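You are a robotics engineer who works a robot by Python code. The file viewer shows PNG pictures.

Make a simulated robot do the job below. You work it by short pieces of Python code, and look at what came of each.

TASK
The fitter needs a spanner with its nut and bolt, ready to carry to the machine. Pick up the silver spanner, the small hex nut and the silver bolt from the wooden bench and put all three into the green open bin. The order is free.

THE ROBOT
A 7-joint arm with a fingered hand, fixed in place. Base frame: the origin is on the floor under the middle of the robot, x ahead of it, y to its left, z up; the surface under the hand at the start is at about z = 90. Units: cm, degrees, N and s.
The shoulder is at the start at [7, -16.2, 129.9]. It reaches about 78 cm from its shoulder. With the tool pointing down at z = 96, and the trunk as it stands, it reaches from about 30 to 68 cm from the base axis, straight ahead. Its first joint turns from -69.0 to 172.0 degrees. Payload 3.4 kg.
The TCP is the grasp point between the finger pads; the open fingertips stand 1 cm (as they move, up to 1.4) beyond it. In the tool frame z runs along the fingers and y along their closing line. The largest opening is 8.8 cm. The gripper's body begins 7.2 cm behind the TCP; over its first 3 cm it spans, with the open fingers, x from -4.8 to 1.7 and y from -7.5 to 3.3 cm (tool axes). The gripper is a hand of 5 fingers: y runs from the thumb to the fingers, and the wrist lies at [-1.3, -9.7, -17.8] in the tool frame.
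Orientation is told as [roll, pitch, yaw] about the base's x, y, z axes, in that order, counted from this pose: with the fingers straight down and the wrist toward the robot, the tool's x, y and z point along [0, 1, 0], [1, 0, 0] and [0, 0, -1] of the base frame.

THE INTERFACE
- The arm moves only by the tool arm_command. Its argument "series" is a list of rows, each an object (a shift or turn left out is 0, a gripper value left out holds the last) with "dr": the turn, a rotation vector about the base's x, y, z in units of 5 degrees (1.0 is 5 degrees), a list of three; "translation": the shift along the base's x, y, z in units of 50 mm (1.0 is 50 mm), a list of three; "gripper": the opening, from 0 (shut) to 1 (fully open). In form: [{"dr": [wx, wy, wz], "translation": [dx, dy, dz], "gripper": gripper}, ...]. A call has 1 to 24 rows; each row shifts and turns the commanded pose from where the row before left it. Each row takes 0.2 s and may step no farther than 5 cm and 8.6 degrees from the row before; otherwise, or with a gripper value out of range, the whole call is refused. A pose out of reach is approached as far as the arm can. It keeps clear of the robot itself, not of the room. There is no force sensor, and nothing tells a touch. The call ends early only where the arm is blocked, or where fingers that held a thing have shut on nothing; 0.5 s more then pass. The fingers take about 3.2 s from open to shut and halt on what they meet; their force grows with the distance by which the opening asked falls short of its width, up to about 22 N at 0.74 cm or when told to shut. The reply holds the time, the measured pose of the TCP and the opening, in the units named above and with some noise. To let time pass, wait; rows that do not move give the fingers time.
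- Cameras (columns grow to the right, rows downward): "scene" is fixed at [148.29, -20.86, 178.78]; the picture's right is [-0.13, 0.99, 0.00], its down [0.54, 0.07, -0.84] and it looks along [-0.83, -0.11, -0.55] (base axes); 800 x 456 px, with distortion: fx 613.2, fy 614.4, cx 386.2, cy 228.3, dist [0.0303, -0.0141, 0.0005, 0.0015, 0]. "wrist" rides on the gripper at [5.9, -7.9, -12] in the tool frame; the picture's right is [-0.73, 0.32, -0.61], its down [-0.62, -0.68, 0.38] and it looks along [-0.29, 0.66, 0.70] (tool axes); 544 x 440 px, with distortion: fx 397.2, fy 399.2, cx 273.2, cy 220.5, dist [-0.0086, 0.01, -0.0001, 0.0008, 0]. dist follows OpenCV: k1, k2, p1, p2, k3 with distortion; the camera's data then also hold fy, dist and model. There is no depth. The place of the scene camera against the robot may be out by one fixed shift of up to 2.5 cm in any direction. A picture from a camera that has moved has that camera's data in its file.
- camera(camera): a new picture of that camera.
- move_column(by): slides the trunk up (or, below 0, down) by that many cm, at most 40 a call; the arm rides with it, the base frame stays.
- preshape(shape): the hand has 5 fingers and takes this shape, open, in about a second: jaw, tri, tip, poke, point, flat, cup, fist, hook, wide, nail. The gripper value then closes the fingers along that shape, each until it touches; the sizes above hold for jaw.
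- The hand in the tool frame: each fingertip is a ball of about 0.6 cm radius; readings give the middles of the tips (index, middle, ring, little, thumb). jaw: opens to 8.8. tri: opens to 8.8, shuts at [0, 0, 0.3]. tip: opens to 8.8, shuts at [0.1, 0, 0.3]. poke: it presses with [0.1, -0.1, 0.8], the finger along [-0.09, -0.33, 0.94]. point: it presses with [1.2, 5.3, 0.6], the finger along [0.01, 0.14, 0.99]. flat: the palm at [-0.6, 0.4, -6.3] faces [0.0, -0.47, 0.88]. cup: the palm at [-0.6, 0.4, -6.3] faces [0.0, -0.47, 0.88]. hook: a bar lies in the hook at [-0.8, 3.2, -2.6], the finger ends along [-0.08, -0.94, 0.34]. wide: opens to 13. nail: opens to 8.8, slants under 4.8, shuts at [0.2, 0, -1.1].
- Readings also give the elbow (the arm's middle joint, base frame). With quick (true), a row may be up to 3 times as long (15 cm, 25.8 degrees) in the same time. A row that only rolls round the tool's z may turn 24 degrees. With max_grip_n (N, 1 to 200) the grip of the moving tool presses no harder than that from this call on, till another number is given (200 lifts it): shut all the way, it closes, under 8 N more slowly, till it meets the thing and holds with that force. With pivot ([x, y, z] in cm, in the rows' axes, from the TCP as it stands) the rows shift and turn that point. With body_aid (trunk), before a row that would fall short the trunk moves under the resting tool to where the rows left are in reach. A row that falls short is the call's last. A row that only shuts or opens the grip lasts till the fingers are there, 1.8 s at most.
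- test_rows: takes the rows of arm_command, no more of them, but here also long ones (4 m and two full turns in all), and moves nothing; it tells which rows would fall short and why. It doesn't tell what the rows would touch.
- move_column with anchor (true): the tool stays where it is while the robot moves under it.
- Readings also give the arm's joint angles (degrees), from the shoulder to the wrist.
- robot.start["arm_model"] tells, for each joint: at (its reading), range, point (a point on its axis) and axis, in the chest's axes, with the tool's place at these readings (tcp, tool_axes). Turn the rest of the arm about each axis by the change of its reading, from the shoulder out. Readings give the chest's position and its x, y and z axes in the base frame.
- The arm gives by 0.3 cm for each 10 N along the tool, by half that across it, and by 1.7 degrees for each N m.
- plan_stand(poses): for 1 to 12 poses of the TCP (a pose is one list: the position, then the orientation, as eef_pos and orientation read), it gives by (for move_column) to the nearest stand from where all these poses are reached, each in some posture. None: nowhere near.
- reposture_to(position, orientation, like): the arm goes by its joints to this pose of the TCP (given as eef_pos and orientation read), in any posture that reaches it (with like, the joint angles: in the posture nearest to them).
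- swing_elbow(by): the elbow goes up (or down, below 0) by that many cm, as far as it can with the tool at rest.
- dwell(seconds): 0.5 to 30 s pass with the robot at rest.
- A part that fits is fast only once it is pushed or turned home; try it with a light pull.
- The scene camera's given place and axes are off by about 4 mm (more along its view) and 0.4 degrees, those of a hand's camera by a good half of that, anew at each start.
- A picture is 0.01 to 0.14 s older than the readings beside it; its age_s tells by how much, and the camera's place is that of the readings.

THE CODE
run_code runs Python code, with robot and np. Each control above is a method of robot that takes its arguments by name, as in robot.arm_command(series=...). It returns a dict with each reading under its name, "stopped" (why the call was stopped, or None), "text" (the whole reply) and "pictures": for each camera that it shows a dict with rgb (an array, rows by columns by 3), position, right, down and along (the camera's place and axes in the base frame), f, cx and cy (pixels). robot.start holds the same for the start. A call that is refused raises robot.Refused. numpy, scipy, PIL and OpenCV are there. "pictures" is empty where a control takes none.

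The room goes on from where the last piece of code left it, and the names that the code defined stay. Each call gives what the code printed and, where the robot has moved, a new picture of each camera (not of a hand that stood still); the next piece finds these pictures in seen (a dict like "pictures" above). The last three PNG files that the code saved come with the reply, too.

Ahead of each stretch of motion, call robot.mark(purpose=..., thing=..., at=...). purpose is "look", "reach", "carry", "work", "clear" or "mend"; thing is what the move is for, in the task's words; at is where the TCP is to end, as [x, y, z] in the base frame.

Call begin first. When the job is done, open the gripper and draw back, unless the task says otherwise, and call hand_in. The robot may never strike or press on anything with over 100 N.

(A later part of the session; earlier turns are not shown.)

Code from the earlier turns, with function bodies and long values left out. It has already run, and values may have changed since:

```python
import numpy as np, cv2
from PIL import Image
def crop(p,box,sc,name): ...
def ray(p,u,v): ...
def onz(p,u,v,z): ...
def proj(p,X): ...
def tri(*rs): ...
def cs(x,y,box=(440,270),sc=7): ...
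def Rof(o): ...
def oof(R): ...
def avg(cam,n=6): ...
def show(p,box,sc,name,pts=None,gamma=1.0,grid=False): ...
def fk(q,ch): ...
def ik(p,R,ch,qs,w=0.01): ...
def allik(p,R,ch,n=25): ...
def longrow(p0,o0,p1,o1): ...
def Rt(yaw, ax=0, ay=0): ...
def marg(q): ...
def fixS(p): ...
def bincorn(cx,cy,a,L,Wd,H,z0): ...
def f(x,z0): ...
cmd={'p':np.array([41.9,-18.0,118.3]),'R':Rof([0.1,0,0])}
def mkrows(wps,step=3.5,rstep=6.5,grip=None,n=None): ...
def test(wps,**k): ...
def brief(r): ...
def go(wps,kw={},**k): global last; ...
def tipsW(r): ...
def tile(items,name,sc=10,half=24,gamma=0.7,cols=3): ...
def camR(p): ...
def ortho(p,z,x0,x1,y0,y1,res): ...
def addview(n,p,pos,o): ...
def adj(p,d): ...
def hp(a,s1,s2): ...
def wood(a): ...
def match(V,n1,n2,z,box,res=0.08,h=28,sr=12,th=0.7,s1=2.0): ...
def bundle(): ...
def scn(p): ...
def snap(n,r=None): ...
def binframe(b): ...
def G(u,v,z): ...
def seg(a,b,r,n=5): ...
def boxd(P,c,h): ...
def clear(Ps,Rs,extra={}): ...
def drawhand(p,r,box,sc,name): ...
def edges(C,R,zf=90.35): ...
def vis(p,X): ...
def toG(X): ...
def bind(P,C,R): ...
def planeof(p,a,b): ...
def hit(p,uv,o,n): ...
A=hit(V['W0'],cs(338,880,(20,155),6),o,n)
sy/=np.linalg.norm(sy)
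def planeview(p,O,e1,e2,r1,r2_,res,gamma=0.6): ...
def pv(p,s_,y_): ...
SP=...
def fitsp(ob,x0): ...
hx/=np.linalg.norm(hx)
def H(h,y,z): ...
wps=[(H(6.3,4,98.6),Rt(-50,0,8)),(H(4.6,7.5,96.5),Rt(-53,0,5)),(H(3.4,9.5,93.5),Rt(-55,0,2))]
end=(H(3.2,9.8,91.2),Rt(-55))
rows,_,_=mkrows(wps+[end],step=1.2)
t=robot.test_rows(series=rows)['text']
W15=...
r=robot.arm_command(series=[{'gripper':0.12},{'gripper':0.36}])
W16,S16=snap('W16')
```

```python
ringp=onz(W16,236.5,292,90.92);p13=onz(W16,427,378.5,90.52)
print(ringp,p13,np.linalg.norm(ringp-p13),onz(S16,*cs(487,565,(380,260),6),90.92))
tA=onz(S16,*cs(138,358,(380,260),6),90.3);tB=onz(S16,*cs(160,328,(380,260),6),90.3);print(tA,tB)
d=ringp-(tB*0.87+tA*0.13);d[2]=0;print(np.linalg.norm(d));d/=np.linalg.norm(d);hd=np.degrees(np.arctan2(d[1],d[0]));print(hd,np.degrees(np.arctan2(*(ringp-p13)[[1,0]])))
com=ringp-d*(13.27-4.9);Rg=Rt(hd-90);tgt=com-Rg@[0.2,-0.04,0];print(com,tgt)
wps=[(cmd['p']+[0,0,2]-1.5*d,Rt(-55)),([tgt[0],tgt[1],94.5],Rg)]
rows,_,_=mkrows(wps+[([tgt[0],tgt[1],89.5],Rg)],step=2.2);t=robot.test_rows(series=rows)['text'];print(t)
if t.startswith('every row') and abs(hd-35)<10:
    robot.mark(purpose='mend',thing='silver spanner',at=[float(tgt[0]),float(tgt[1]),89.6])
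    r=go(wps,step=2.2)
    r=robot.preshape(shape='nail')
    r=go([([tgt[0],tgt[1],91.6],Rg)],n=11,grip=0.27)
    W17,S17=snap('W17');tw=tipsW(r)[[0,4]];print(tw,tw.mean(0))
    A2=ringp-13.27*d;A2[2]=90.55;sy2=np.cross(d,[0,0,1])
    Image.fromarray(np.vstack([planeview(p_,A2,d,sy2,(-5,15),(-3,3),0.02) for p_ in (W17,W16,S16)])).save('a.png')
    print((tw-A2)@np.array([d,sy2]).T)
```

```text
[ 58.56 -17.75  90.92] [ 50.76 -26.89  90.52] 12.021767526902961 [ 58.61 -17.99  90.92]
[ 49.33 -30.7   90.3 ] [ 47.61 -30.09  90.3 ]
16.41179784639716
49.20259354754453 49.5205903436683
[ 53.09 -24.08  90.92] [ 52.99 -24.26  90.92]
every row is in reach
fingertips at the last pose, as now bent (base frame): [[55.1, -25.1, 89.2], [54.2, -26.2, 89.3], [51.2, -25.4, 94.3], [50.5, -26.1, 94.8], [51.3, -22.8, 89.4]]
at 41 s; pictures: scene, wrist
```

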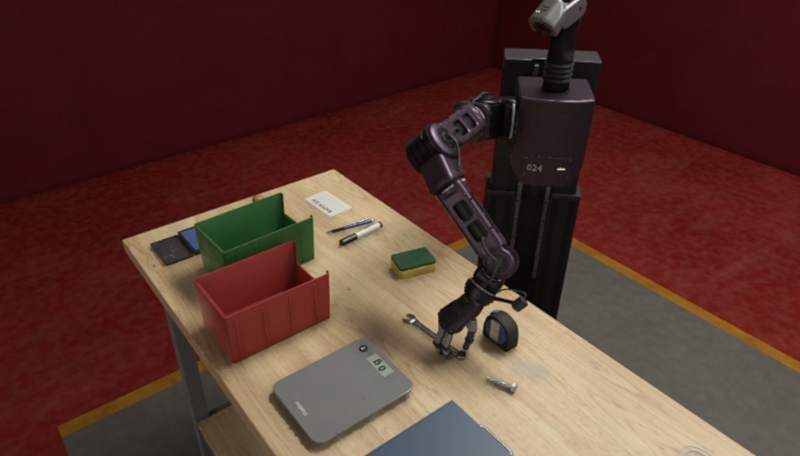

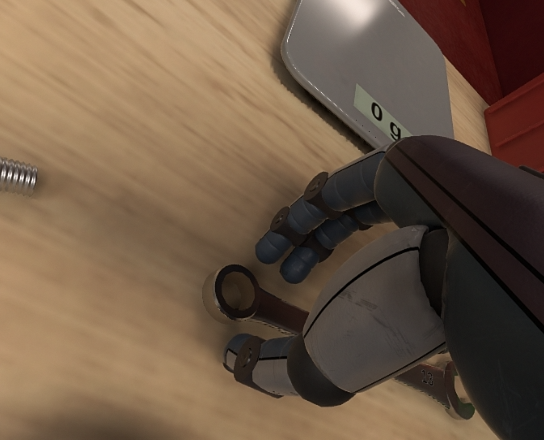

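```python
robot.mark(purpose='mend',thing='silver spanner',at=[float(tgt[0]),float(tgt[1]),89.6])
wps=[(cmd['p']+[0,0,2]-1.5*d,Rt(-51)),([tgt[0],tgt[1],94.5],Rg)]
r=go(wps,step=2.2)
r=robot.preshape(shape='nail')
r=go([([tgt[0],tgt[1],91.6],Rg)],n=11,grip=0.27)
W17,S17=snap('W17');tw=tipsW(r)[[0,4]];print(tw,tw.mean(0))
A2=ringp-13.27*d;A2[2]=90.55;sy2=np.cross(d,[0,0,1])
Image.fromarray(np.vstack([planeview(p_,A2,d,sy2,(-5,15),(-3,3),0.02) for p_ in (W17,W16,S16)])).save('a.png')
print((tw-A2)@np.array([d,sy2]).T)
```

```text
{'stopped': None, 'time': 42.1, 'eef_pos': [52.84, -24.26, 94.77], 'orientation': [0.1, 0.0, -40.6], 'grip_width': 3.2, 'joint angles': [110.0, 43.1, -133.8, 107.5, 56.4, -68.8, 116.2], 'elbow': [30.5, -35.84, 126.11], 'chest position': [0.17, -0.32, 119.9]}
index,thumb [0.69, 2.1, 0.44] [0.05, -2.22, 0.18]
cmd [ 52.99 -24.26  94.5 ] [  0.    0.  -40.8]
{'stopped': None, 'time': 45.7, 'eef_pos': [53.05, -24.25, 91.74], 'orientation': [0.2, 0.1, -40.7], 'grip_width': 2.41, 'joint angles': [105.3, 42.3, -133.8, 105.5, 52.8, -67.4, 118.7], 'elbow': [30.9, -35.34, 124.33], 'chest position': [0.19, -0.31, 119.9]}
index,thumb [0.19, 1.83, -1.05] [0.21, -1.81, -1.24]
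cmd [ 52.99 -24.26  91.6 ] [  0.    0.  -40.8]
[[ 54.56 -25.3   92.79]
 [ 51.81 -22.92  92.98]] [ 53.19 -24.11  92.89]
[[ 4.94  1.91]
 [ 4.95 -1.73]]
at 46 s; pictures: scene, wrist, a.png
```

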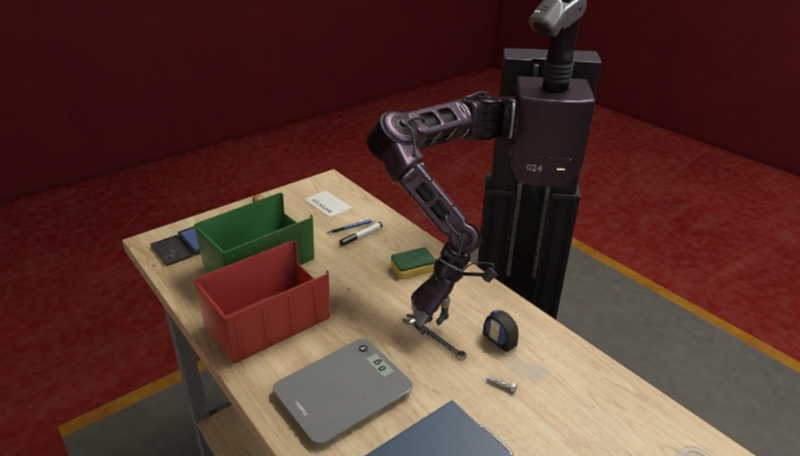

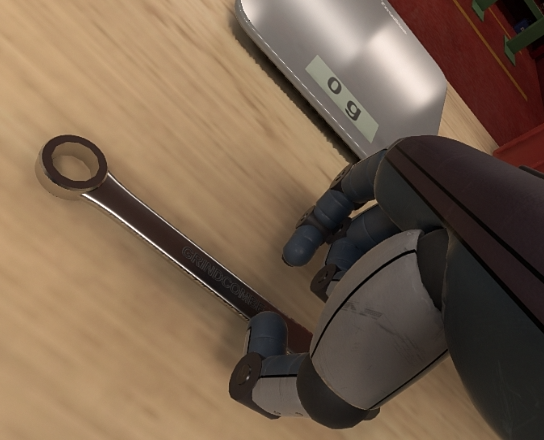

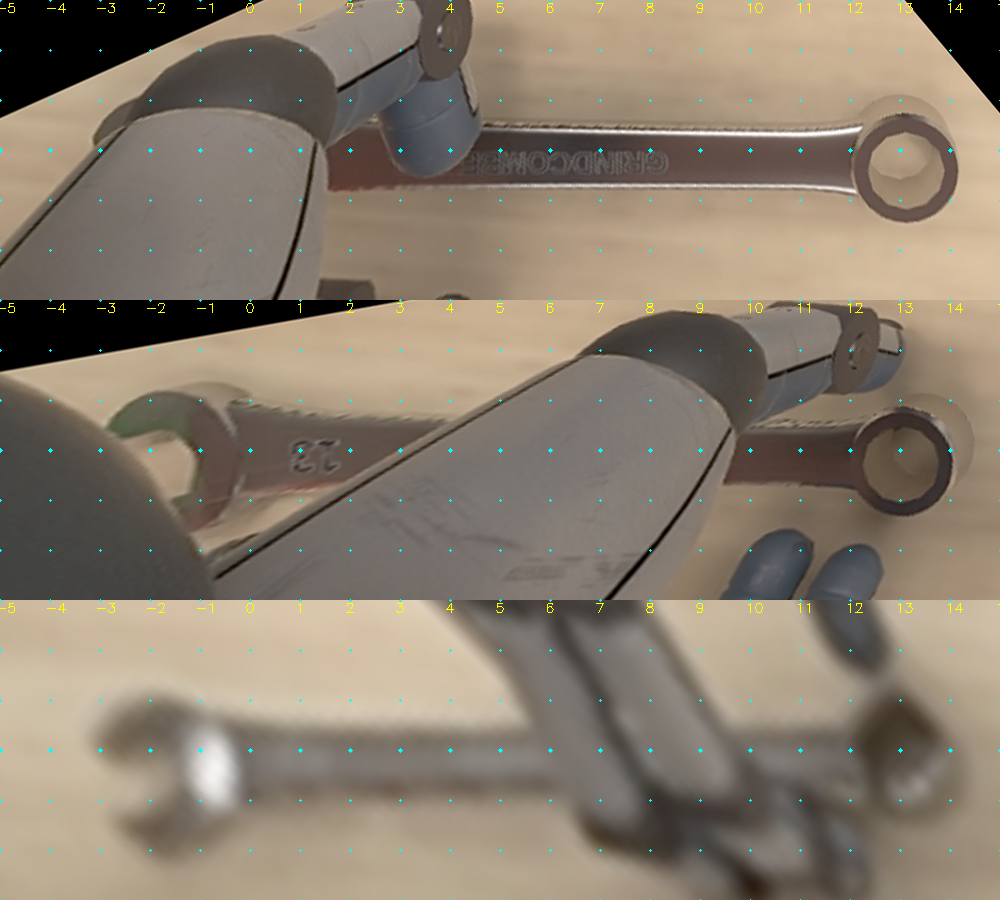

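```python
p=cmd['p']-0.18*d+0.08*sy2;p[2]=89.35
r=go([(p,Rg)],n=4)
r=robot.arm_command(series=[{'gripper':0.0}],max_grip_n=7);last=r;brief(r)
W18,S18=snap('X18')
show(W18,(180,200,340,370),6,'b.png',None,0.6)
Image.fromarray(np.vstack([planeview(p_,A2,d,sy2,(-5,15),(-3,3),0.02) for p_ in (W18,S18,S17)])).save('a.png')
```

```text
{'stopped': None, 'time': 46.8, 'eef_pos': [52.89, -24.37, 89.59], 'orientation': [0.2, 0.0, -40.7], 'grip_width': 2.43, 'joint angles': [99.3, 43.1, -130.5, 103.8, 48.8, -68.0, 119.1], 'elbow': [30.98, -35.58, 122.25], 'chest position': [0.09, -0.22, 120.22]}
index,thumb [0.19, 1.83, -1.05] [0.21, -1.81, -1.24]
cmd [ 52.93 -24.45  89.35] [  0.    0.  -40.8]
{'stopped': None, 'time': 48.3, 'eef_pos': [52.71, -24.42, 89.59], 'orientation': [0.2, 0.1, -40.7], 'grip_width': 0.97, 'joint angles': [99.3, 43.1, -130.5, 103.9, 48.8, -68.0, 119.1], 'elbow': [30.98, -35.58, 122.25], 'chest position': [0.06, -0.21, 120.23]}
index,thumb [0.34, 0.98, -1.06] [0.11, -1.27, -1.29]
at 48 s; pictures: scene, wrist, b.png, a.png
```

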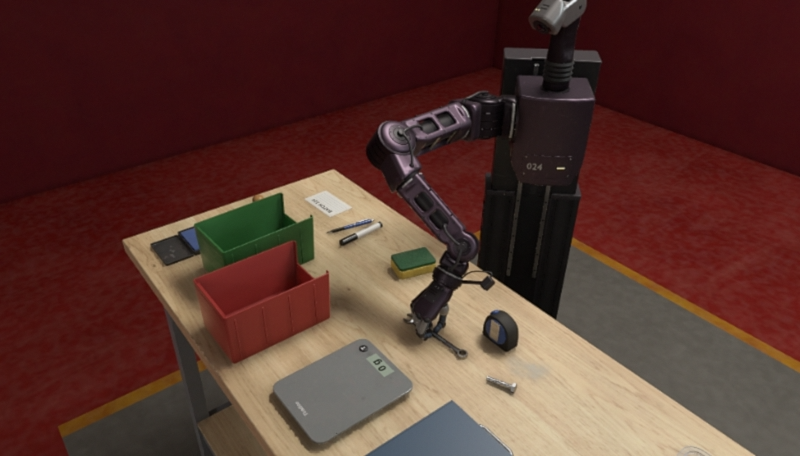

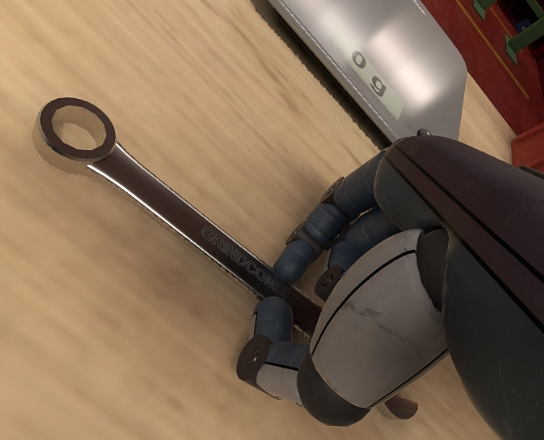

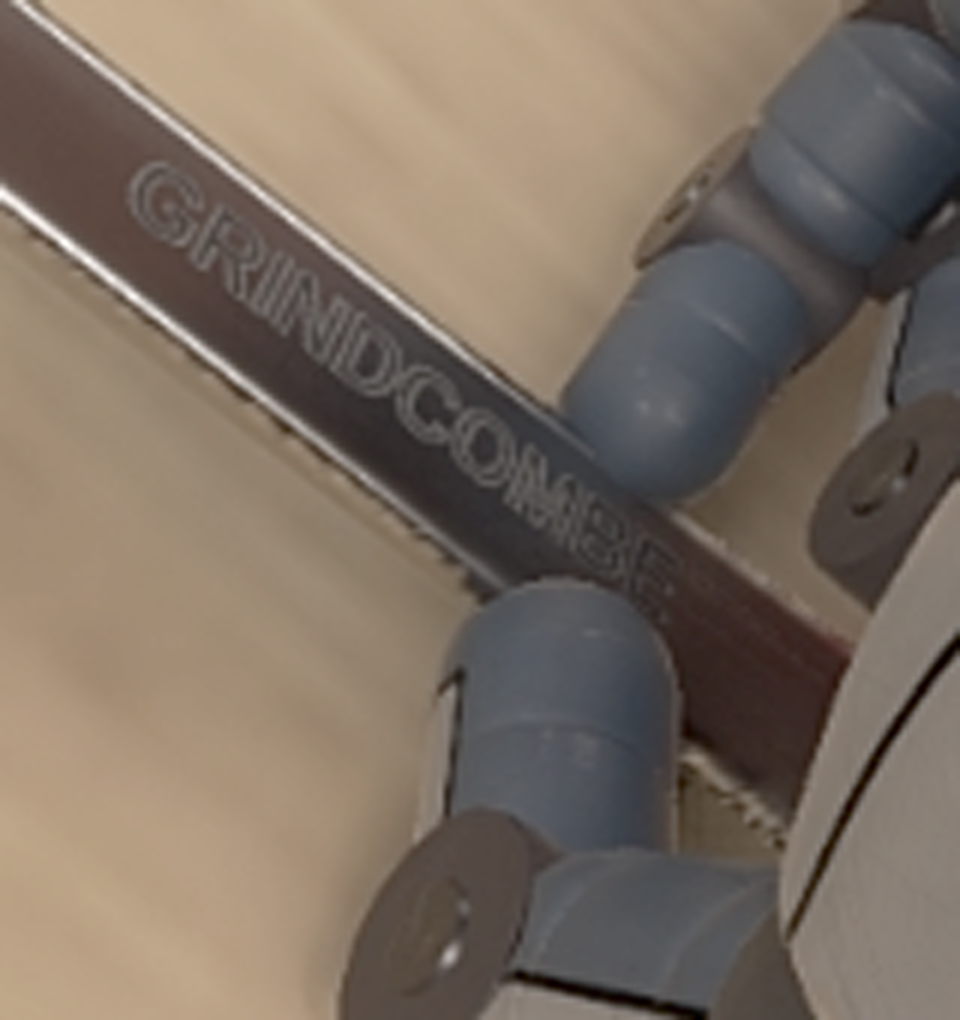

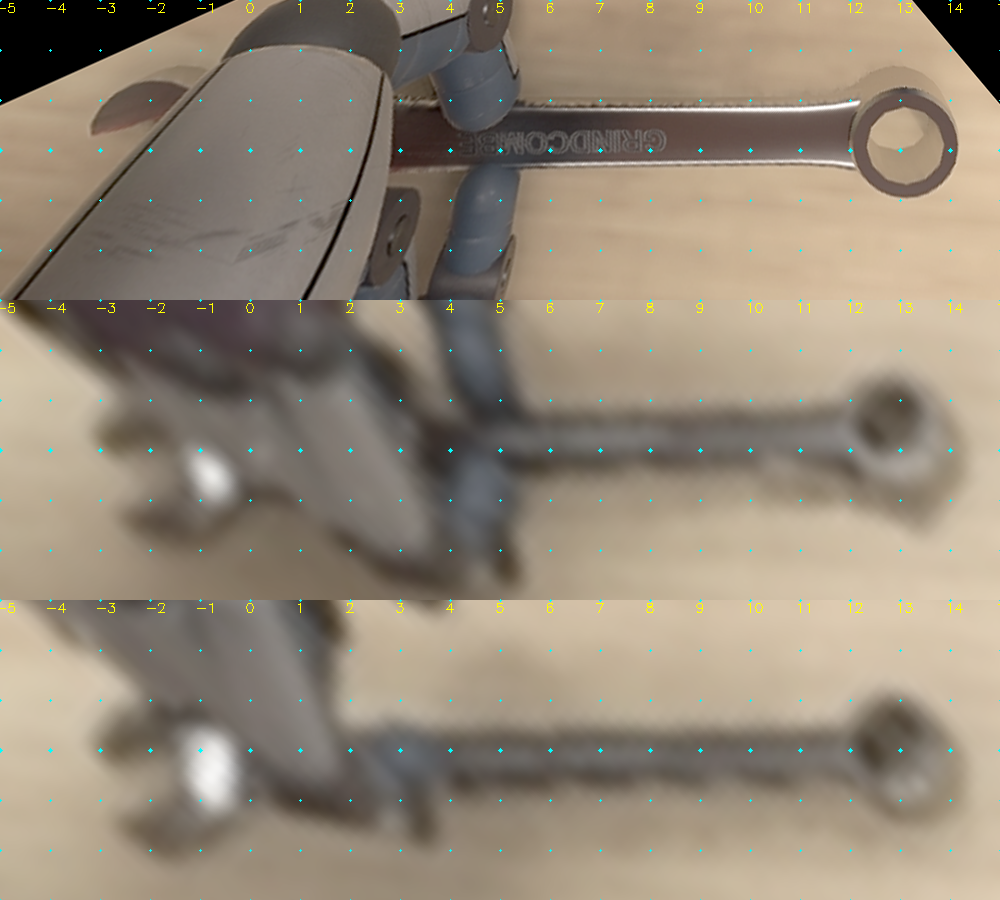

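```python
robot.mark(purpose='carry',thing='silver spanner',at=[float(x) for x in G(-1,-0.8,90.4)])
r=go([(cmd['p']+[0,0,3.4],Rg)],n=5)
W19,S19=snap('X19')
show(W19,(180,200,340,370),6,'b.png',None,0.6)
show(S19,(380,260,535,390),6,'c.png',None,0.8)
```

```text
{'stopped': None, 'time': 49.6, 'eef_pos': [53.02, -24.43, 92.79], 'orientation': [0.2, 0.0, -40.7], 'grip_width': 0.56, 'joint angles': [103.3, 44.8, -128.8, 106.3, 52.2, -70.7, 115.9], 'elbow': [30.42, -36.51, 123.84], 'chest position': [0.1, -0.22, 120.22]}
index,thumb [0.33, 0.7, -1.13] [0.18, -1.2, -1.0]
cmd [ 52.93 -24.45  92.75] [  0.    0.  -40.8]
at 50 s; pictures: scene, wrist, b.png, c.png
```

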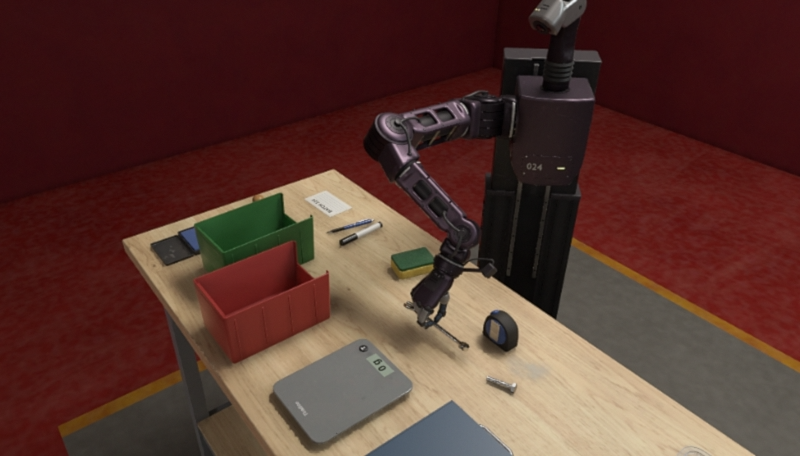

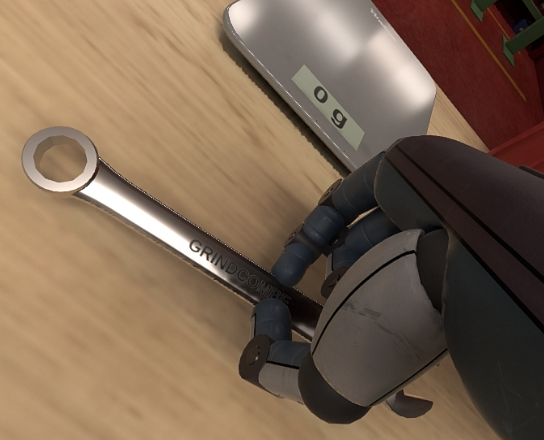

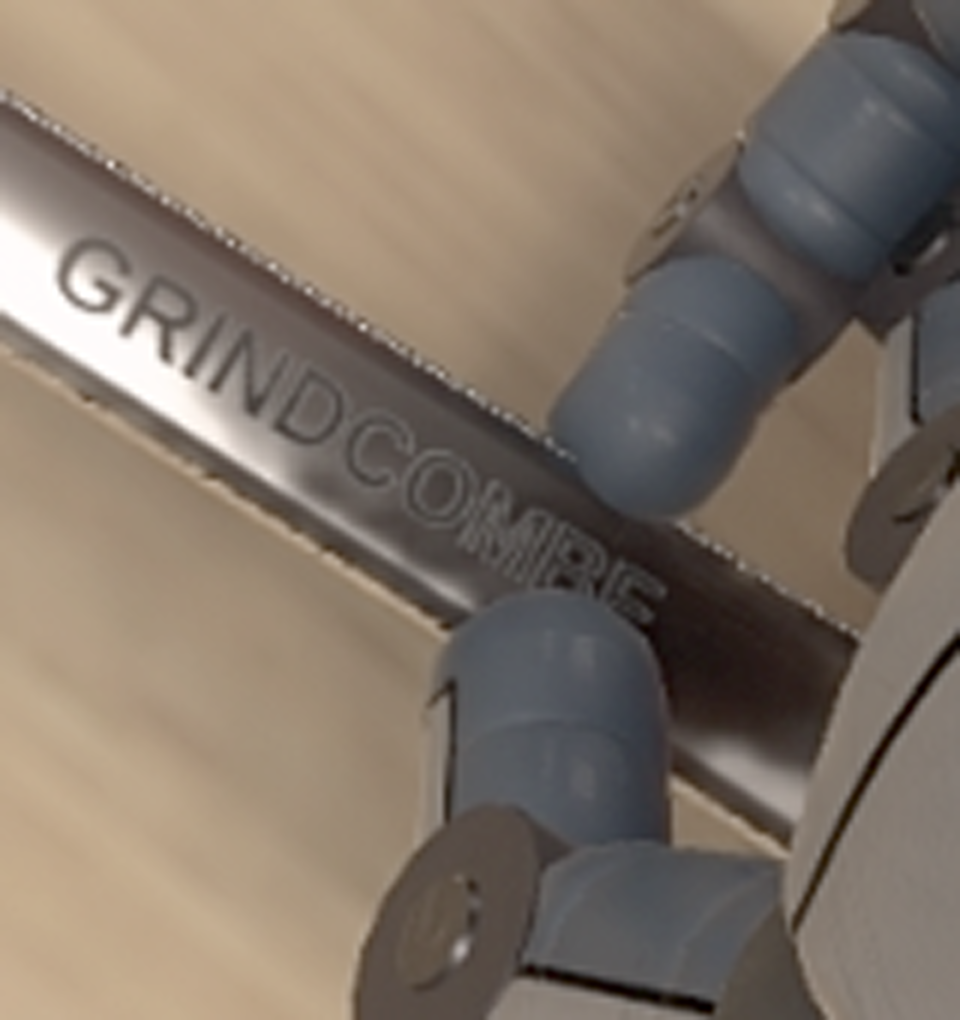

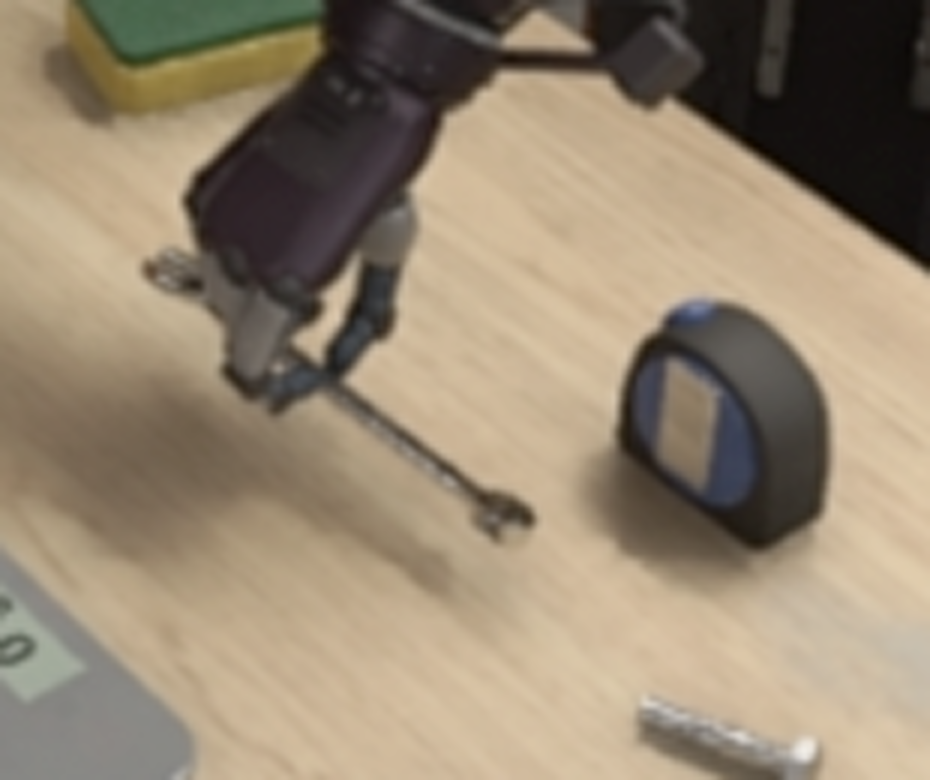

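```python
r=robot.dwell(seconds=1.5);last=r;brief(r)
W20,S20=snap('X20')
SP['G']=[8.59,0.03,-0.2]
tile([(W19,(60,160)),(W19,(191,243)),(W19,(280,296)),(W20,(60,160)),(W20,(191,243)),(W20,(280,296))],'a.png',sc=5,half=44)
ob=[(W19,'ringtop',(61,159.5)),(W19,'G',cs(57,262,(180,200),6)),(W19,'E',cs(662,612,(180,200),6)),(W19,'tipB',(432,402)),(S19,'ringc',cs(503,514,(380,260),6)),(S19,'tipA',cs(146,266,(380,260),6))]
xs,Rsp=fitsp(ob,np.r_[58,-18,93,0,0,0.1])
Rr=Rof(r['orientation']);print('ring in tool',(xs[:3]-r['eef_pos'])@Rr,'mid in tool',(xs[:3]-8.3*Rsp[:,0]-r['eef_pos'])@Rr,'axes in tool',(Rr.T@Rsp).T)
```

```text
{'stopped': None, 'time': 51.1, 'eef_pos': [53.02, -24.41, 92.76], 'orientation': [0.2, 0.1, -40.7], 'grip_width': 0.53, 'joint angles': [103.3, 44.8, -128.8, 106.3, 52.2, -70.6, 115.8], 'elbow': [30.45, -36.38, 123.78], 'chest position': [0.1, -0.22, 120.22]}
index,thumb [0.33, 0.7, -1.13] [0.18, -1.2, -1.0]
res [-0.07 -0.43  0.38 -0.87 -0.77  2.35  0.53 -0.91 -0.05  1.17 -0.95  0.07]
ring [ 57.97 -17.58  92.35] heading 51.54090964147621 slope -7.483624812309568 roll 3.8074492066099186
tipA [ 49.27 -30.69  94.5 ]
tipB [ 47.78 -30.09  94.46]
ring in tool [ 8.4  -0.7   0.44] mid in tool [ 0.18 -0.38 -0.67] axes in tool [[ 0.99 -0.04  0.13]
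 [ 0.05  1.   -0.07]
 [-0.13  0.07  0.99]]
at 51 s; pictures: scene, wrist, a.png
```

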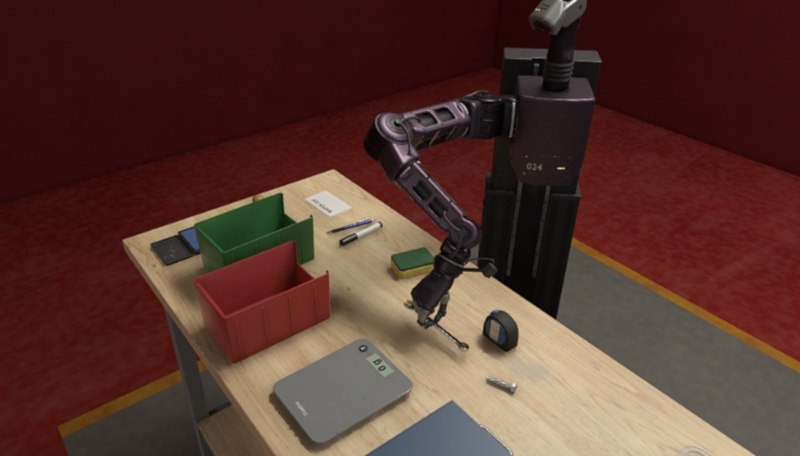

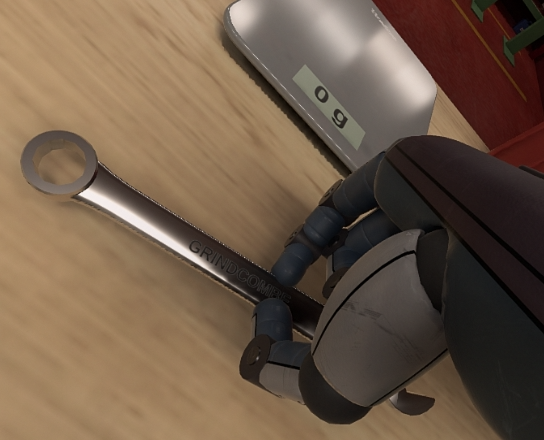

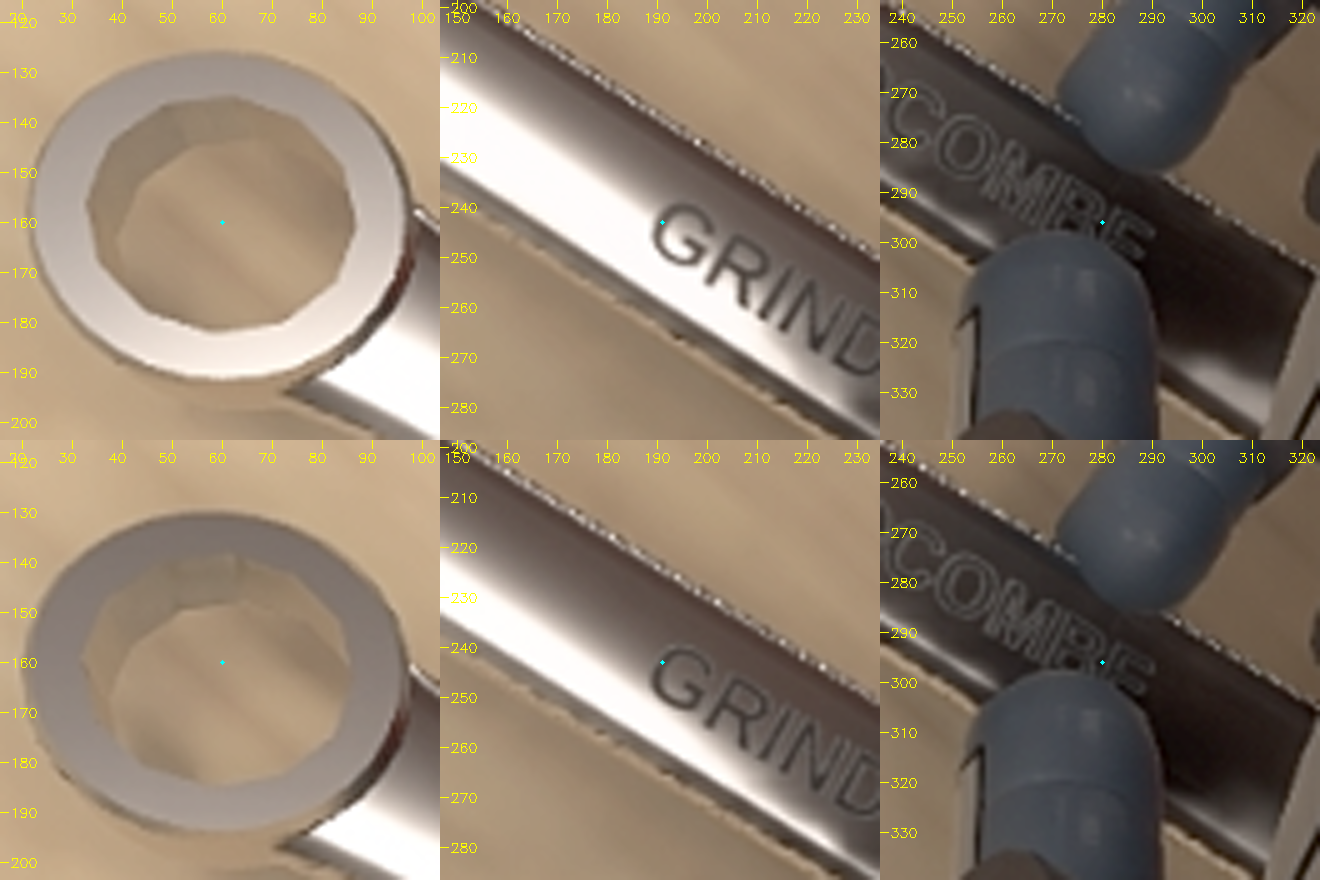

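```python
spm={'spanner':seg([-6.3,-0.0,-1.55],[8.4,-0.7,0.55],0.8,12)+[[-6.3,0.2,-1.55,1.6],[8.4,-0.7,0.55,1.15]]}
chn=np.array(last['chest position'])
def simpath(P,RR):
    q=np.array(last['joint angles']);o=[]
    for p,R in zip(P,RR):
        q,e=ik(p,R,chn,q,w=0.03);o.append(np.r_[q,marg(q),e])
    return np.array(o)
cands={}
for name,(y1,y2,y3,y4,ay) in {'a':(-52,-72,-104,-115,9),'b':(-55,-80,-110,-118,9),'c':(-50,-65,-100,-112,10)}.items():
    wps=[([45,-39,99.5],Rt(y1,2,6)),([38,-53,105],Rt(y2,5,ay)),(G(-0.8,0,104.6),Rt(y3,10,ay)),(G(-0.2,-0.6,99),Rt(y4+2,11,ay)),(G(0.2,-0.8,94.5),Rt(y4,11,8))]
    cands[name]=wps
    _,P,RR=mkrows(wps,n=60);print(name,clear(P,RR,spm));print(clear([G(0.2,-0.8,90.4)],[wps[-1][1]],spm))
    test(wps,n=24)
    rows,P,RR=mkrows(wps,n=24);print(max(np.linalg.norm(x['translation']) for x in rows)*5,max(np.linalg.norm(x['dr']) for x in rows)*5);print(simpath(P,RR)[1::2].round(0))
```

```text
a {'index': (0.9, 59), 'thumb': (2.8, 40), 'knuck': (0.5, 57), 'palm': (0.9, 58), 'flange': (4.4, 59), 'cam': (5.0, 59), 'spanner': (1.3, 34)}
{'index': (0.9, 0), 'thumb': (3.8, 0), 'knuck': (0.5, 0), 'palm': (0.9, 0), 'flange': (2.3, 0), 'cam': (0.9, 0), 'spanner': (1.6, 0)}
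24 rows: would fall short: row 10 (row 10: joint 3, 6 at its end (1 is at the shoulder); short by 1.5 cm and 2.0 degrees; another posture of the arm reaches the last pose; with body_aid the robot looks for a place from which the rows are in reach)
fingertips at the last pose, as now bent (base frame): [[32.6, -69.2, 95.5], [31.3, -68.4, 99.3], [30.0, -67.7, 99.7], [29.1, -67.2, 100.0], [33.3, -67.4, 95.8]]
3.15486039318965 4.980853369717485
[[ 105.   54. -127.  111.   51.  -72.  113.    9.    0.]
 [ 108.   65. -125.  115.   51.  -74.  108.    7.    0.]
 [ 108.   76. -120.  117.   52.  -76.  101.    5.    0.]
 [ 103.   85. -108.  117.   54.  -78.   94.    3.    0.]
 [  -7.  115.  -14.  114.   66.  -55.  104.   26.    0.]
 [   4.  118.  -26.  110.   73.  -52.   99.   29.    0.]
 [   9.  118.  -33.  103.   78.  -51.   95.   29.    0.]
 [   9.  117.  -37.   93.   85.  -51.   91.   30.    0.]
 [   4.  116.  -36.   81.   94.  -51.   88.   30.    0.]
 [  -6.  115.  -32.   72.  100.  -53.   89.   28.    0.]
 [ -19.  109.  -23.   67.   97.  -53.   99.   28.    0.]
 [ -34.  104.   -8.   62.   93.  -53.  101.   28.    0.]]
b {'index': (0.8, 59), 'thumb': (2.8, 41), 'knuck': (0.7, 57), 'palm': (1.1, 58), 'flange': (4.2, 59), 'cam': (5.0, 59), 'spanner': (1.3, 35)}
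{'index': (0.8, 0), 'thumb': (3.8, 0), 'knuck': (0.7, 0), 'palm': (1.1, 0), 'flange': (2.1, 0), 'cam': (1.0, 0), 'spanner': (1.4, 0)}
24 rows: would fall short: row 10, 11, 12, 13, 14, 15, 16, 17, 18, 19 (row 10: joint 3, 6 at its end (1 is at the shoulder); short by 1.9 cm and 3.0 degrees; another posture of the arm reaches the last pose; with body_aid the robot looks for a place from which the rows are in reach)
fingertips at the last pose, as now bent (base frame): [[32.6, -69.2, 95.5], [31.3, -68.3, 99.3], [30.1, -67.6, 99.7], [29.2, -67.0, 100.0], [33.4, -67.5, 95.8]]
3.1131637343861924 4.895064192210475
[[ 105.   53. -128.  110.   51.  -72.  114.    9.    0.]
 [ 109.   63. -127.  115.   52.  -74.  110.    7.    0.]
 [ 111.   74. -123.  117.   52.  -77.  104.    4.    0.]
 [ 109.   83. -115.  117.   54.  -80.   98.    1.    0.]
 [ -12.  118.  -11.  115.   67.  -56.  111.   25.    0.]
 [  -2.  120.  -21.  111.   73.  -54.  107.   27.    0.]
 [   3.  120.  -29.  104.   78.  -54.  105.   27.    0.]
 [   3.  119.  -33.   94.   86.  -53.  100.   28.    0.]
 [  -1.  118.  -34.   81.   95.  -53.   95.   28.    0.]
 [ -10.  116.  -30.   71.  102.  -55.   95.   26.    0.]
 [ -22.  110.  -21.   66.   98.  -53.  102.   28.    0.]
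 [ -37.  106.   -7.   62.   95.  -54.  103.   27.    0.]]
c {'index': (1.0, 59), 'thumb': (2.8, 40), 'knuck': (0.3, 57), 'palm': (0.7, 58), 'flange': (4.5, 59), 'cam': (5.0, 59), 'spanner': (1.2, 33)}
{'index': (1.0, 0), 'thumb': (3.9, 0), 'knuck': (0.4, 0), 'palm': (0.7, 0), 'flange': (2.5, 0), 'cam': (0.9, 0), 'spanner': (1.8, 0)}
24 rows: every row is in reach
fingertips at the last pose, as now bent (base frame): [[32.7, -69.2, 95.5], [31.3, -68.5, 99.3], [30.0, -67.9, 99.7], [29.0, -67.5, 99.9], [33.3, -67.4, 95.8]]
3.2741695146697927 5.105991185303863
[[ 105.   54. -127.  111.   51.  -72.  112.    9.    0.]
 [ 107.   66. -124.  115.   51.  -74.  107.    7.    0.]
 [ 106.   77. -117.  117.   52.  -75.   98.    6.    0.]
 [  97.   87. -101.  117.   54.  -77.   90.    4.    0.]
 [  -0.  113.  -19.  114.   67.  -53.   97.   28.    0.]
 [  11.  116.  -31.  109.   74.  -49.   90.   31.    0.]
 [  16.  116.  -38.  102.   79.  -49.   86.   31.    0.]
 [  15.  116.  -41.   92.   86.  -49.   84.   31.    0.]
 [   9.  115.  -39.   81.   93.  -50.   83.   31.    0.]
 [  -1.  114.  -34.   73.   98.  -52.   86.   29.    0.]
 [ -14.  109.  -26.   69.   95.  -51.   97.   30.    0.]
 [ -31.  103.   -9.   63.   91.  -53.   98.   28.    0.]]
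at 51 s; pictures: scene, wrist
```

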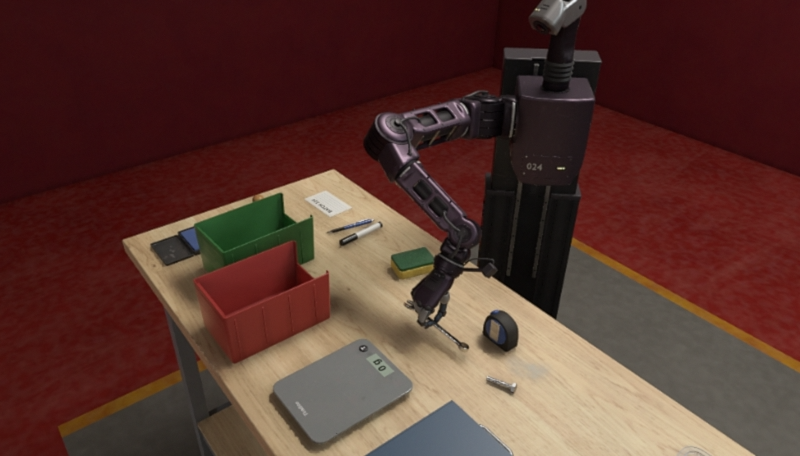

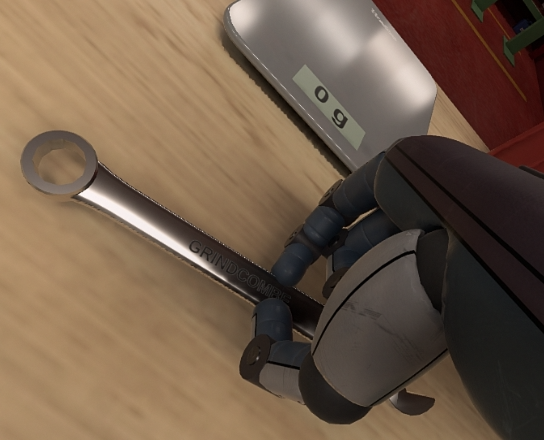

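```python
Rf=Rt(-116,10,8)
for name,(y1,y2,y3) in {'d':(-43,-58,-102),'e':(-41,-52,-102)}.items():
    wps=[([45,-39,100.3],Rt(y1,1,7)),([38,-53,105.8],Rt(y2,3,10)),(G(-0.8,0,105.2),Rt(y3,9,9))]
    dn=[(G(-0.2,-0.3,99),Rt(-114,10,9)),(G(0.2,-0.3,90.4),Rf)]
    cands[name]=wps
    _,P,RR=mkrows(wps+dn,n=60);print(name,clear(P,RR,spm))
    test(wps,n=24);test(wps+dn,n=24)
    rows,P,RR=mkrows(wps,n=24);print(max(np.linalg.norm(x['translation']) for x in rows)*5,max(np.linalg.norm(x['dr']) for x in rows)*5);print(simpath(P,RR)[1::2].round(0))
```

```text
d {'index': (1.4, 56), 'thumb': (3.3, 59), 'knuck': (1.1, 54), 'palm': (1.5, 55), 'flange': (1.6, 59), 'cam': (0.7, 59), 'spanner': (1.5, 59)}
24 rows: every row is in reach
fingertips at the last pose, as now bent (base frame): [[32.6, -67.9, 106.3], [31.1, -67.3, 110.0], [29.7, -66.9, 110.4], [28.7, -66.6, 110.6], [32.9, -66.1, 106.5]]
24 rows: every row is in reach
fingertips at the last pose, as now bent (base frame): [[33.0, -68.8, 91.5], [31.7, -67.9, 95.2], [30.4, -67.2, 95.6], [29.5, -66.7, 95.9], [33.7, -67.1, 91.7]]
2.7566790885473926 4.697429171011944
[[ 104.   54. -126.  111.   50.  -72.  111.    9.    0.]
 [ 105.   66. -122.  116.   49.  -73.  104.    8.    0.]
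 [ 103.   77. -113.  118.   50.  -73.   94.    8.    0.]
 [  91.   87.  -96.  118.   54.  -72.   84.    9.    0.]
 [   1.  110.  -17.  116.   63.  -52.   91.   28.    0.]
 [  13.  114.  -31.  112.   71.  -48.   85.   32.    0.]
 [  22.  115.  -39.  107.   76.  -48.   78.   32.    0.]
 [  21.  115.  -41.  101.   79.  -48.   80.   32.    0.]
 [  18.  116.  -41.   95.   83.  -49.   83.   31.    0.]
 [  12.  116.  -40.   88.   88.  -50.   85.   31.    0.]
 [   4.  116.  -37.   80.   94.  -51.   87.   30.    0.]
 [  -3.  116.  -33.   73.   99.  -53.   88.   28.    0.]]
e {'index': (1.4, 56), 'thumb': (3.3, 59), 'knuck': (1.1, 54), 'palm': (1.5, 55), 'flange': (1.6, 59), 'cam': (0.7, 59), 'spanner': (1.5, 59)}
24 rows: every row is in reach
fingertips at the last pose, as now bent (base frame): [[32.6, -67.9, 106.3], [31.2, -67.3, 110.0], [29.7, -66.9, 110.4], [28.7, -66.6, 110.6], [32.9, -66.1, 106.5]]
24 rows: every row is in reach
fingertips at the last pose, as now bent (base frame): [[33.0, -68.8, 91.4], [31.7, -67.9, 95.2], [30.4, -67.2, 95.6], [29.5, -66.7, 95.9], [33.7, -67.0, 91.7]]
2.957123201290684 4.955974005557091
[[ 104.   55. -125.  111.   50.  -72.  110.    9.    0.]
 [ 104.   68. -120.  116.   49.  -72.  101.    9.    0.]
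 [ 100.   79. -109.  118.   51.  -72.   90.    9.    0.]
 [  84.   89.  -87.  117.   55.  -71.   80.   10.    0.]
 [   6.  112.  -24.  114.   67.  -47.   85.   30.    0.]
 [  20.  113.  -37.  109.   75.  -46.   74.   34.    0.]
 [  27.  114.  -43.  104.   80.  -46.   69.   33.    0.]
 [  25.  115.  -44.   98.   82.  -48.   73.   32.    0.]
 [  20.  115.  -43.   93.   85.  -49.   77.   32.    0.]
 [  13.  116.  -41.   86.   89.  -50.   81.   31.    0.]
 [   5.  116.  -37.   79.   94.  -51.   85.   30.    0.]
 [  -3.  116.  -33.   73.   99.  -53.   88.   28.    0.]]
at 51 s; pictures: scene, wrist
```

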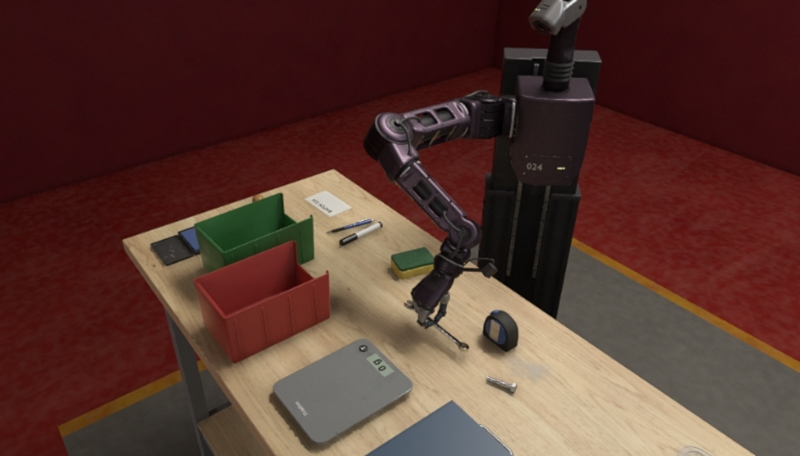

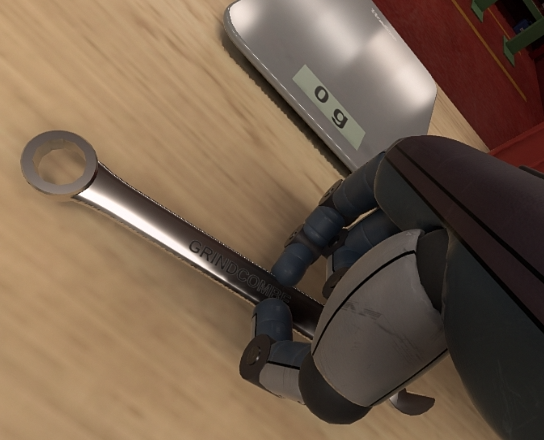

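```python
wps=[([45,-39,100.5],Rt(-42,1,7)),([38,-53,106.3],Rt(-56,3,10)),(G(-0.8,0,105.6),Rt(-104,9,10))]
rows,_,_=mkrows(wps,n=24);t=robot.test_rows(series=rows)['text'];print(t)
if t.startswith('every row'):
    robot.mark(purpose='carry',thing='silver spanner',at=[float(x) for x in G(0.2,-0.3,90.4)])
    r=go(wps,n=24)
    W21,S21=snap('X21')
    show(S21,(170,130,350,290),6,'c.png',None,0.7)
```

```text
every row is in reach
fingertips at the last pose, as now bent (base frame): [[32.6, -67.9, 106.7], [31.1, -67.2, 110.4], [29.6, -66.8, 110.7], [28.6, -66.5, 111.0], [32.9, -66.1, 106.9]]
{'stopped': None, 'time': 56.4, 'eef_pos': [32.44, -66.99, 105.82], 'orientation': [10.2, 8.9, -102.3], 'grip_width': 0.48, 'joint angles': [60.8, 97.1, -57.2, 75.3, 65.2, -82.0, 86.7], 'elbow': [6.47, -46.99, 122.14], 'chest position': [-0.04, -0.38, 120.37]}
index,thumb [0.3, 0.88, -0.98] [0.2, -1.15, -1.05]
cmd [ 32.64 -67.07 105.6 ] [  10.12    8.86 -102.42]
at 56 s; pictures: scene, wrist, c.png
```

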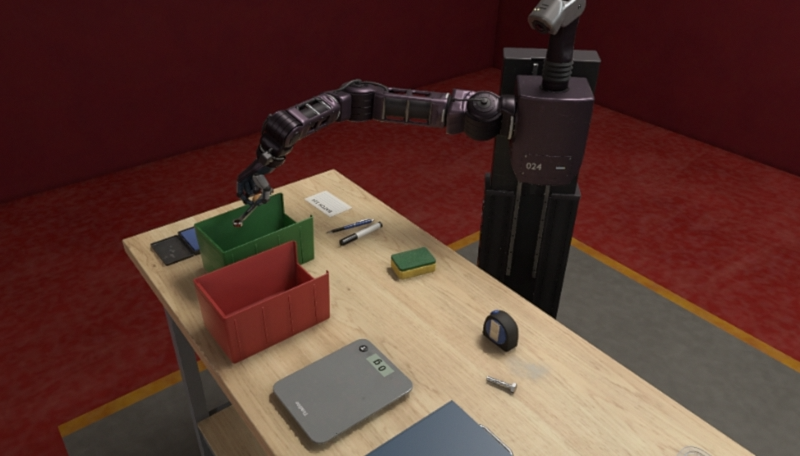

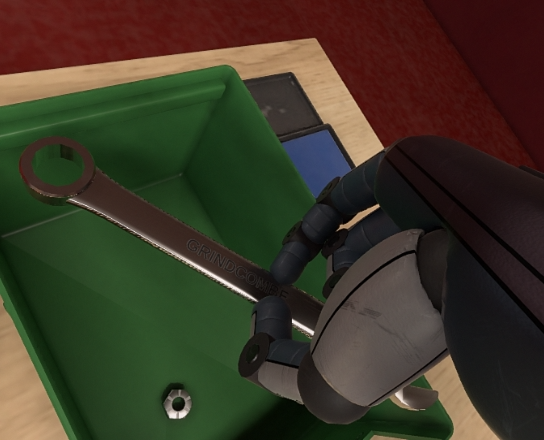

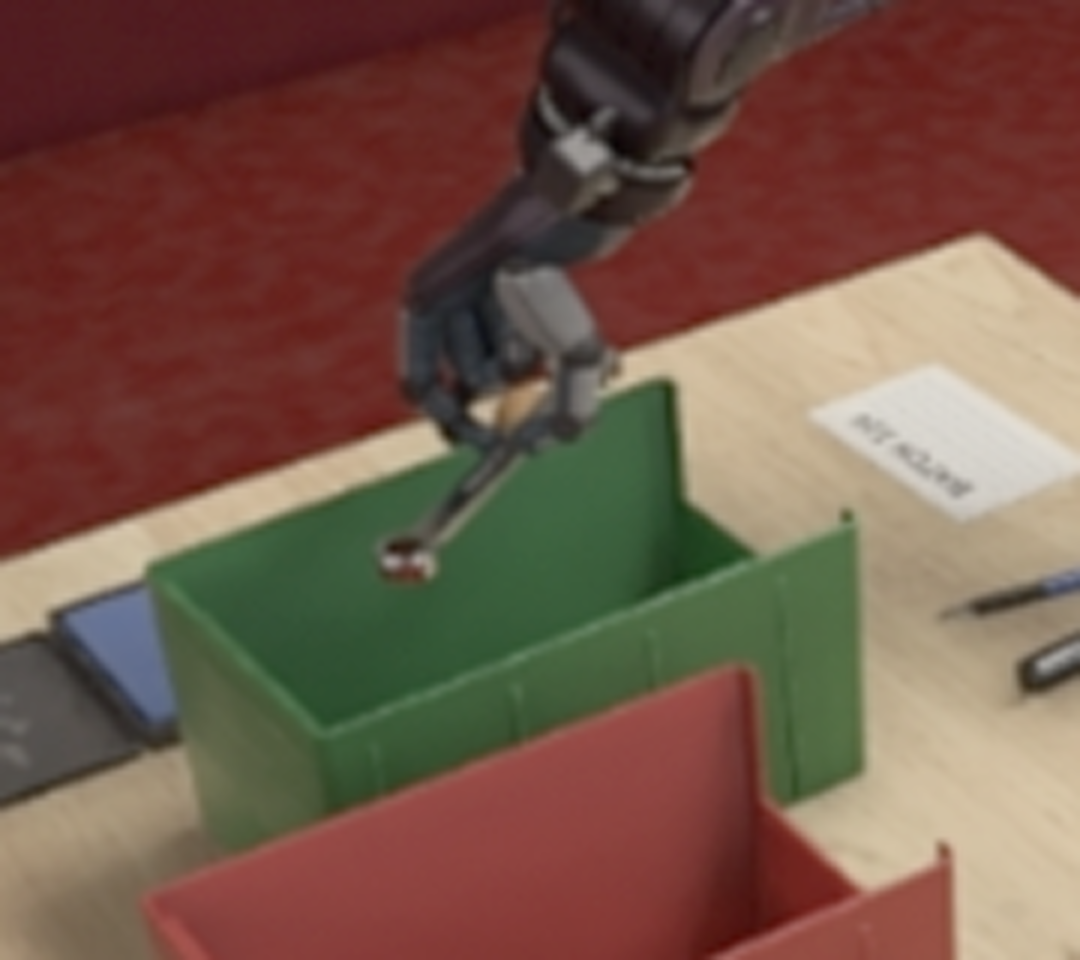

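```python
print('rim -v inner',[toG(onz(W21,*uv,102.55)) for uv in [(231,70),(312,200)]],'floor',[toG(onz(W21,*uv,90.35)) for uv in [(183,174),(3,236)]],'lip',toG(onz(W21,120,113,101.5)),'nut',toG(onz(W21,178,404,91.15)))
ob=[(W21,'ringtop',(58,166)),(W21,'G',(187,244.5)),(W21,'tipB',(438,393)),(S21,'ringc',cs(407,561,(170,130),6)),(W21,'E',(290,299))]
xs,Rsp=fitsp(ob,np.r_[G(6.5,4,106.5),0,0,-1.0])
Rr=Rof(r['orientation']);rt=(xs[:3]-r['eef_pos'])@Rr;jt=(xs[:3]-14.8*Rsp[:,0]-r['eef_pos'])@Rr;print(rt,jt)
spm={'spanner':seg(jt,rt,0.8,12)+[list(jt)+[1.6],list(rt)+[1.15]]}
Rf=Rt(-116,9,9.5)
dn=[(G(-0.3,-0.2,99),Rt(-113,9,10)),(G(0.3,-0.25,90.45),Rf)]
_,P,RR=mkrows(dn,n=40);print(clear(P,RR,spm));print('ends',toG(P[-1]+Rf@rt),toG(P[-1]+Rf@jt))
test(dn,step=1.7)
```

```text
rim -v inner [array([ 11.3 ,  -7.08, 102.55]), array([  2.3 ,  -7.1 , 102.55])] floor [array([11.02, -6.9 , 90.35]), array([11.14,  6.5 , 90.35])] lip [ 10.89  -0.23 101.5 ] nut [-3.97  1.99 91.15]
res [ 0.22  0.31  0.25 -1.16  0.39 -0.47  0.46 -1.37 -1.06  1.26]
ring [ 40.9  -68.22 106.57] heading -8.838384921878793 slope 0.49141113877140075 roll -11.743937442327267
tipA [ 25.07 -67.09 106.17]
tipB [ 24.85 -65.53 106.48]
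[ 8.51 -0.71  0.87] [-6.03  0.2  -1.76]
{'index': (1.5, 38), 'thumb': (3.2, 39), 'knuck': (1.2, 24), 'palm': (1.6, 25), 'flange': (1.3, 39), 'cam': (0.8, 39), 'spanner': (1.3, 39)}
ends [ 8.23  2.97 91.12] [-5.54 -2.47 91.14]
10 rows: every row is in reach
fingertips at the last pose, as now bent (base frame): [[33.0, -69.0, 91.4], [31.7, -67.8, 95.2], [30.5, -67.1, 95.6], [29.5, -66.6, 95.9], [33.8, -67.1, 91.8]]
at 56 s; pictures: scene, wrist
```

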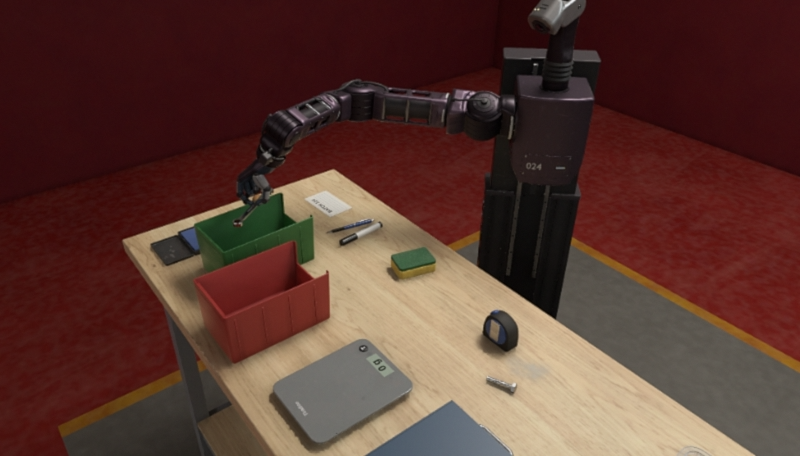

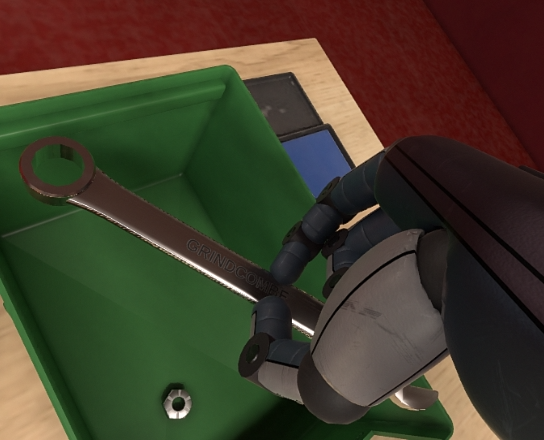

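```python
dn=[(G(-0.3,-0.2,99),Rt(-113,9,10)),(G(0.3,-0.25,90.28),Rf)]
r=go(dn,step=1.7)
if not r['stopped'] and r['eef_pos'][2]<91:
    robot.mark(purpose='clear',thing='silver spanner',at=[float(x) for x in G(-1,0,105)])
    r=robot.arm_command(series=[{'gripper':0.25}]);last=r;brief(r)
W22,S22=snap('X22')
show(W22,(0,80,460,440),2,'a.png',None,0.6)
```

```text
{'stopped': None, 'time': 59.1, 'eef_pos': [33.29, -68.06, 90.29], 'orientation': [9.6, 9.1, -114.4], 'grip_width': 0.53, 'joint angles': [44.0, 86.2, -65.2, 63.3, 65.9, -64.6, 105.9], 'elbow': [11.29, -46.97, 117.77], 'chest position': [-0.04, -0.38, 120.38]}
index,thumb [0.43, 0.76, -0.99] [0.2, -1.15, -1.05]
cmd [ 33.29 -67.99  90.28] [   9.62    8.88 -114.5 ]
{'stopped': None, 'time': 61.0, 'eef_pos': [33.34, -68.02, 90.35], 'orientation': [9.6, 9.1, -114.4], 'grip_width': 2.3, 'joint angles': [44.0, 86.0, -65.2, 63.2, 65.8, -64.7, 105.9], 'elbow': [11.11, -46.8, 117.5], 'chest position': [-0.04, -0.36, 120.38]}
index,thumb [0.22, 1.8, -0.97] [0.21, -1.71, -1.21]
at 61 s; pictures: scene, wrist, a.png
```

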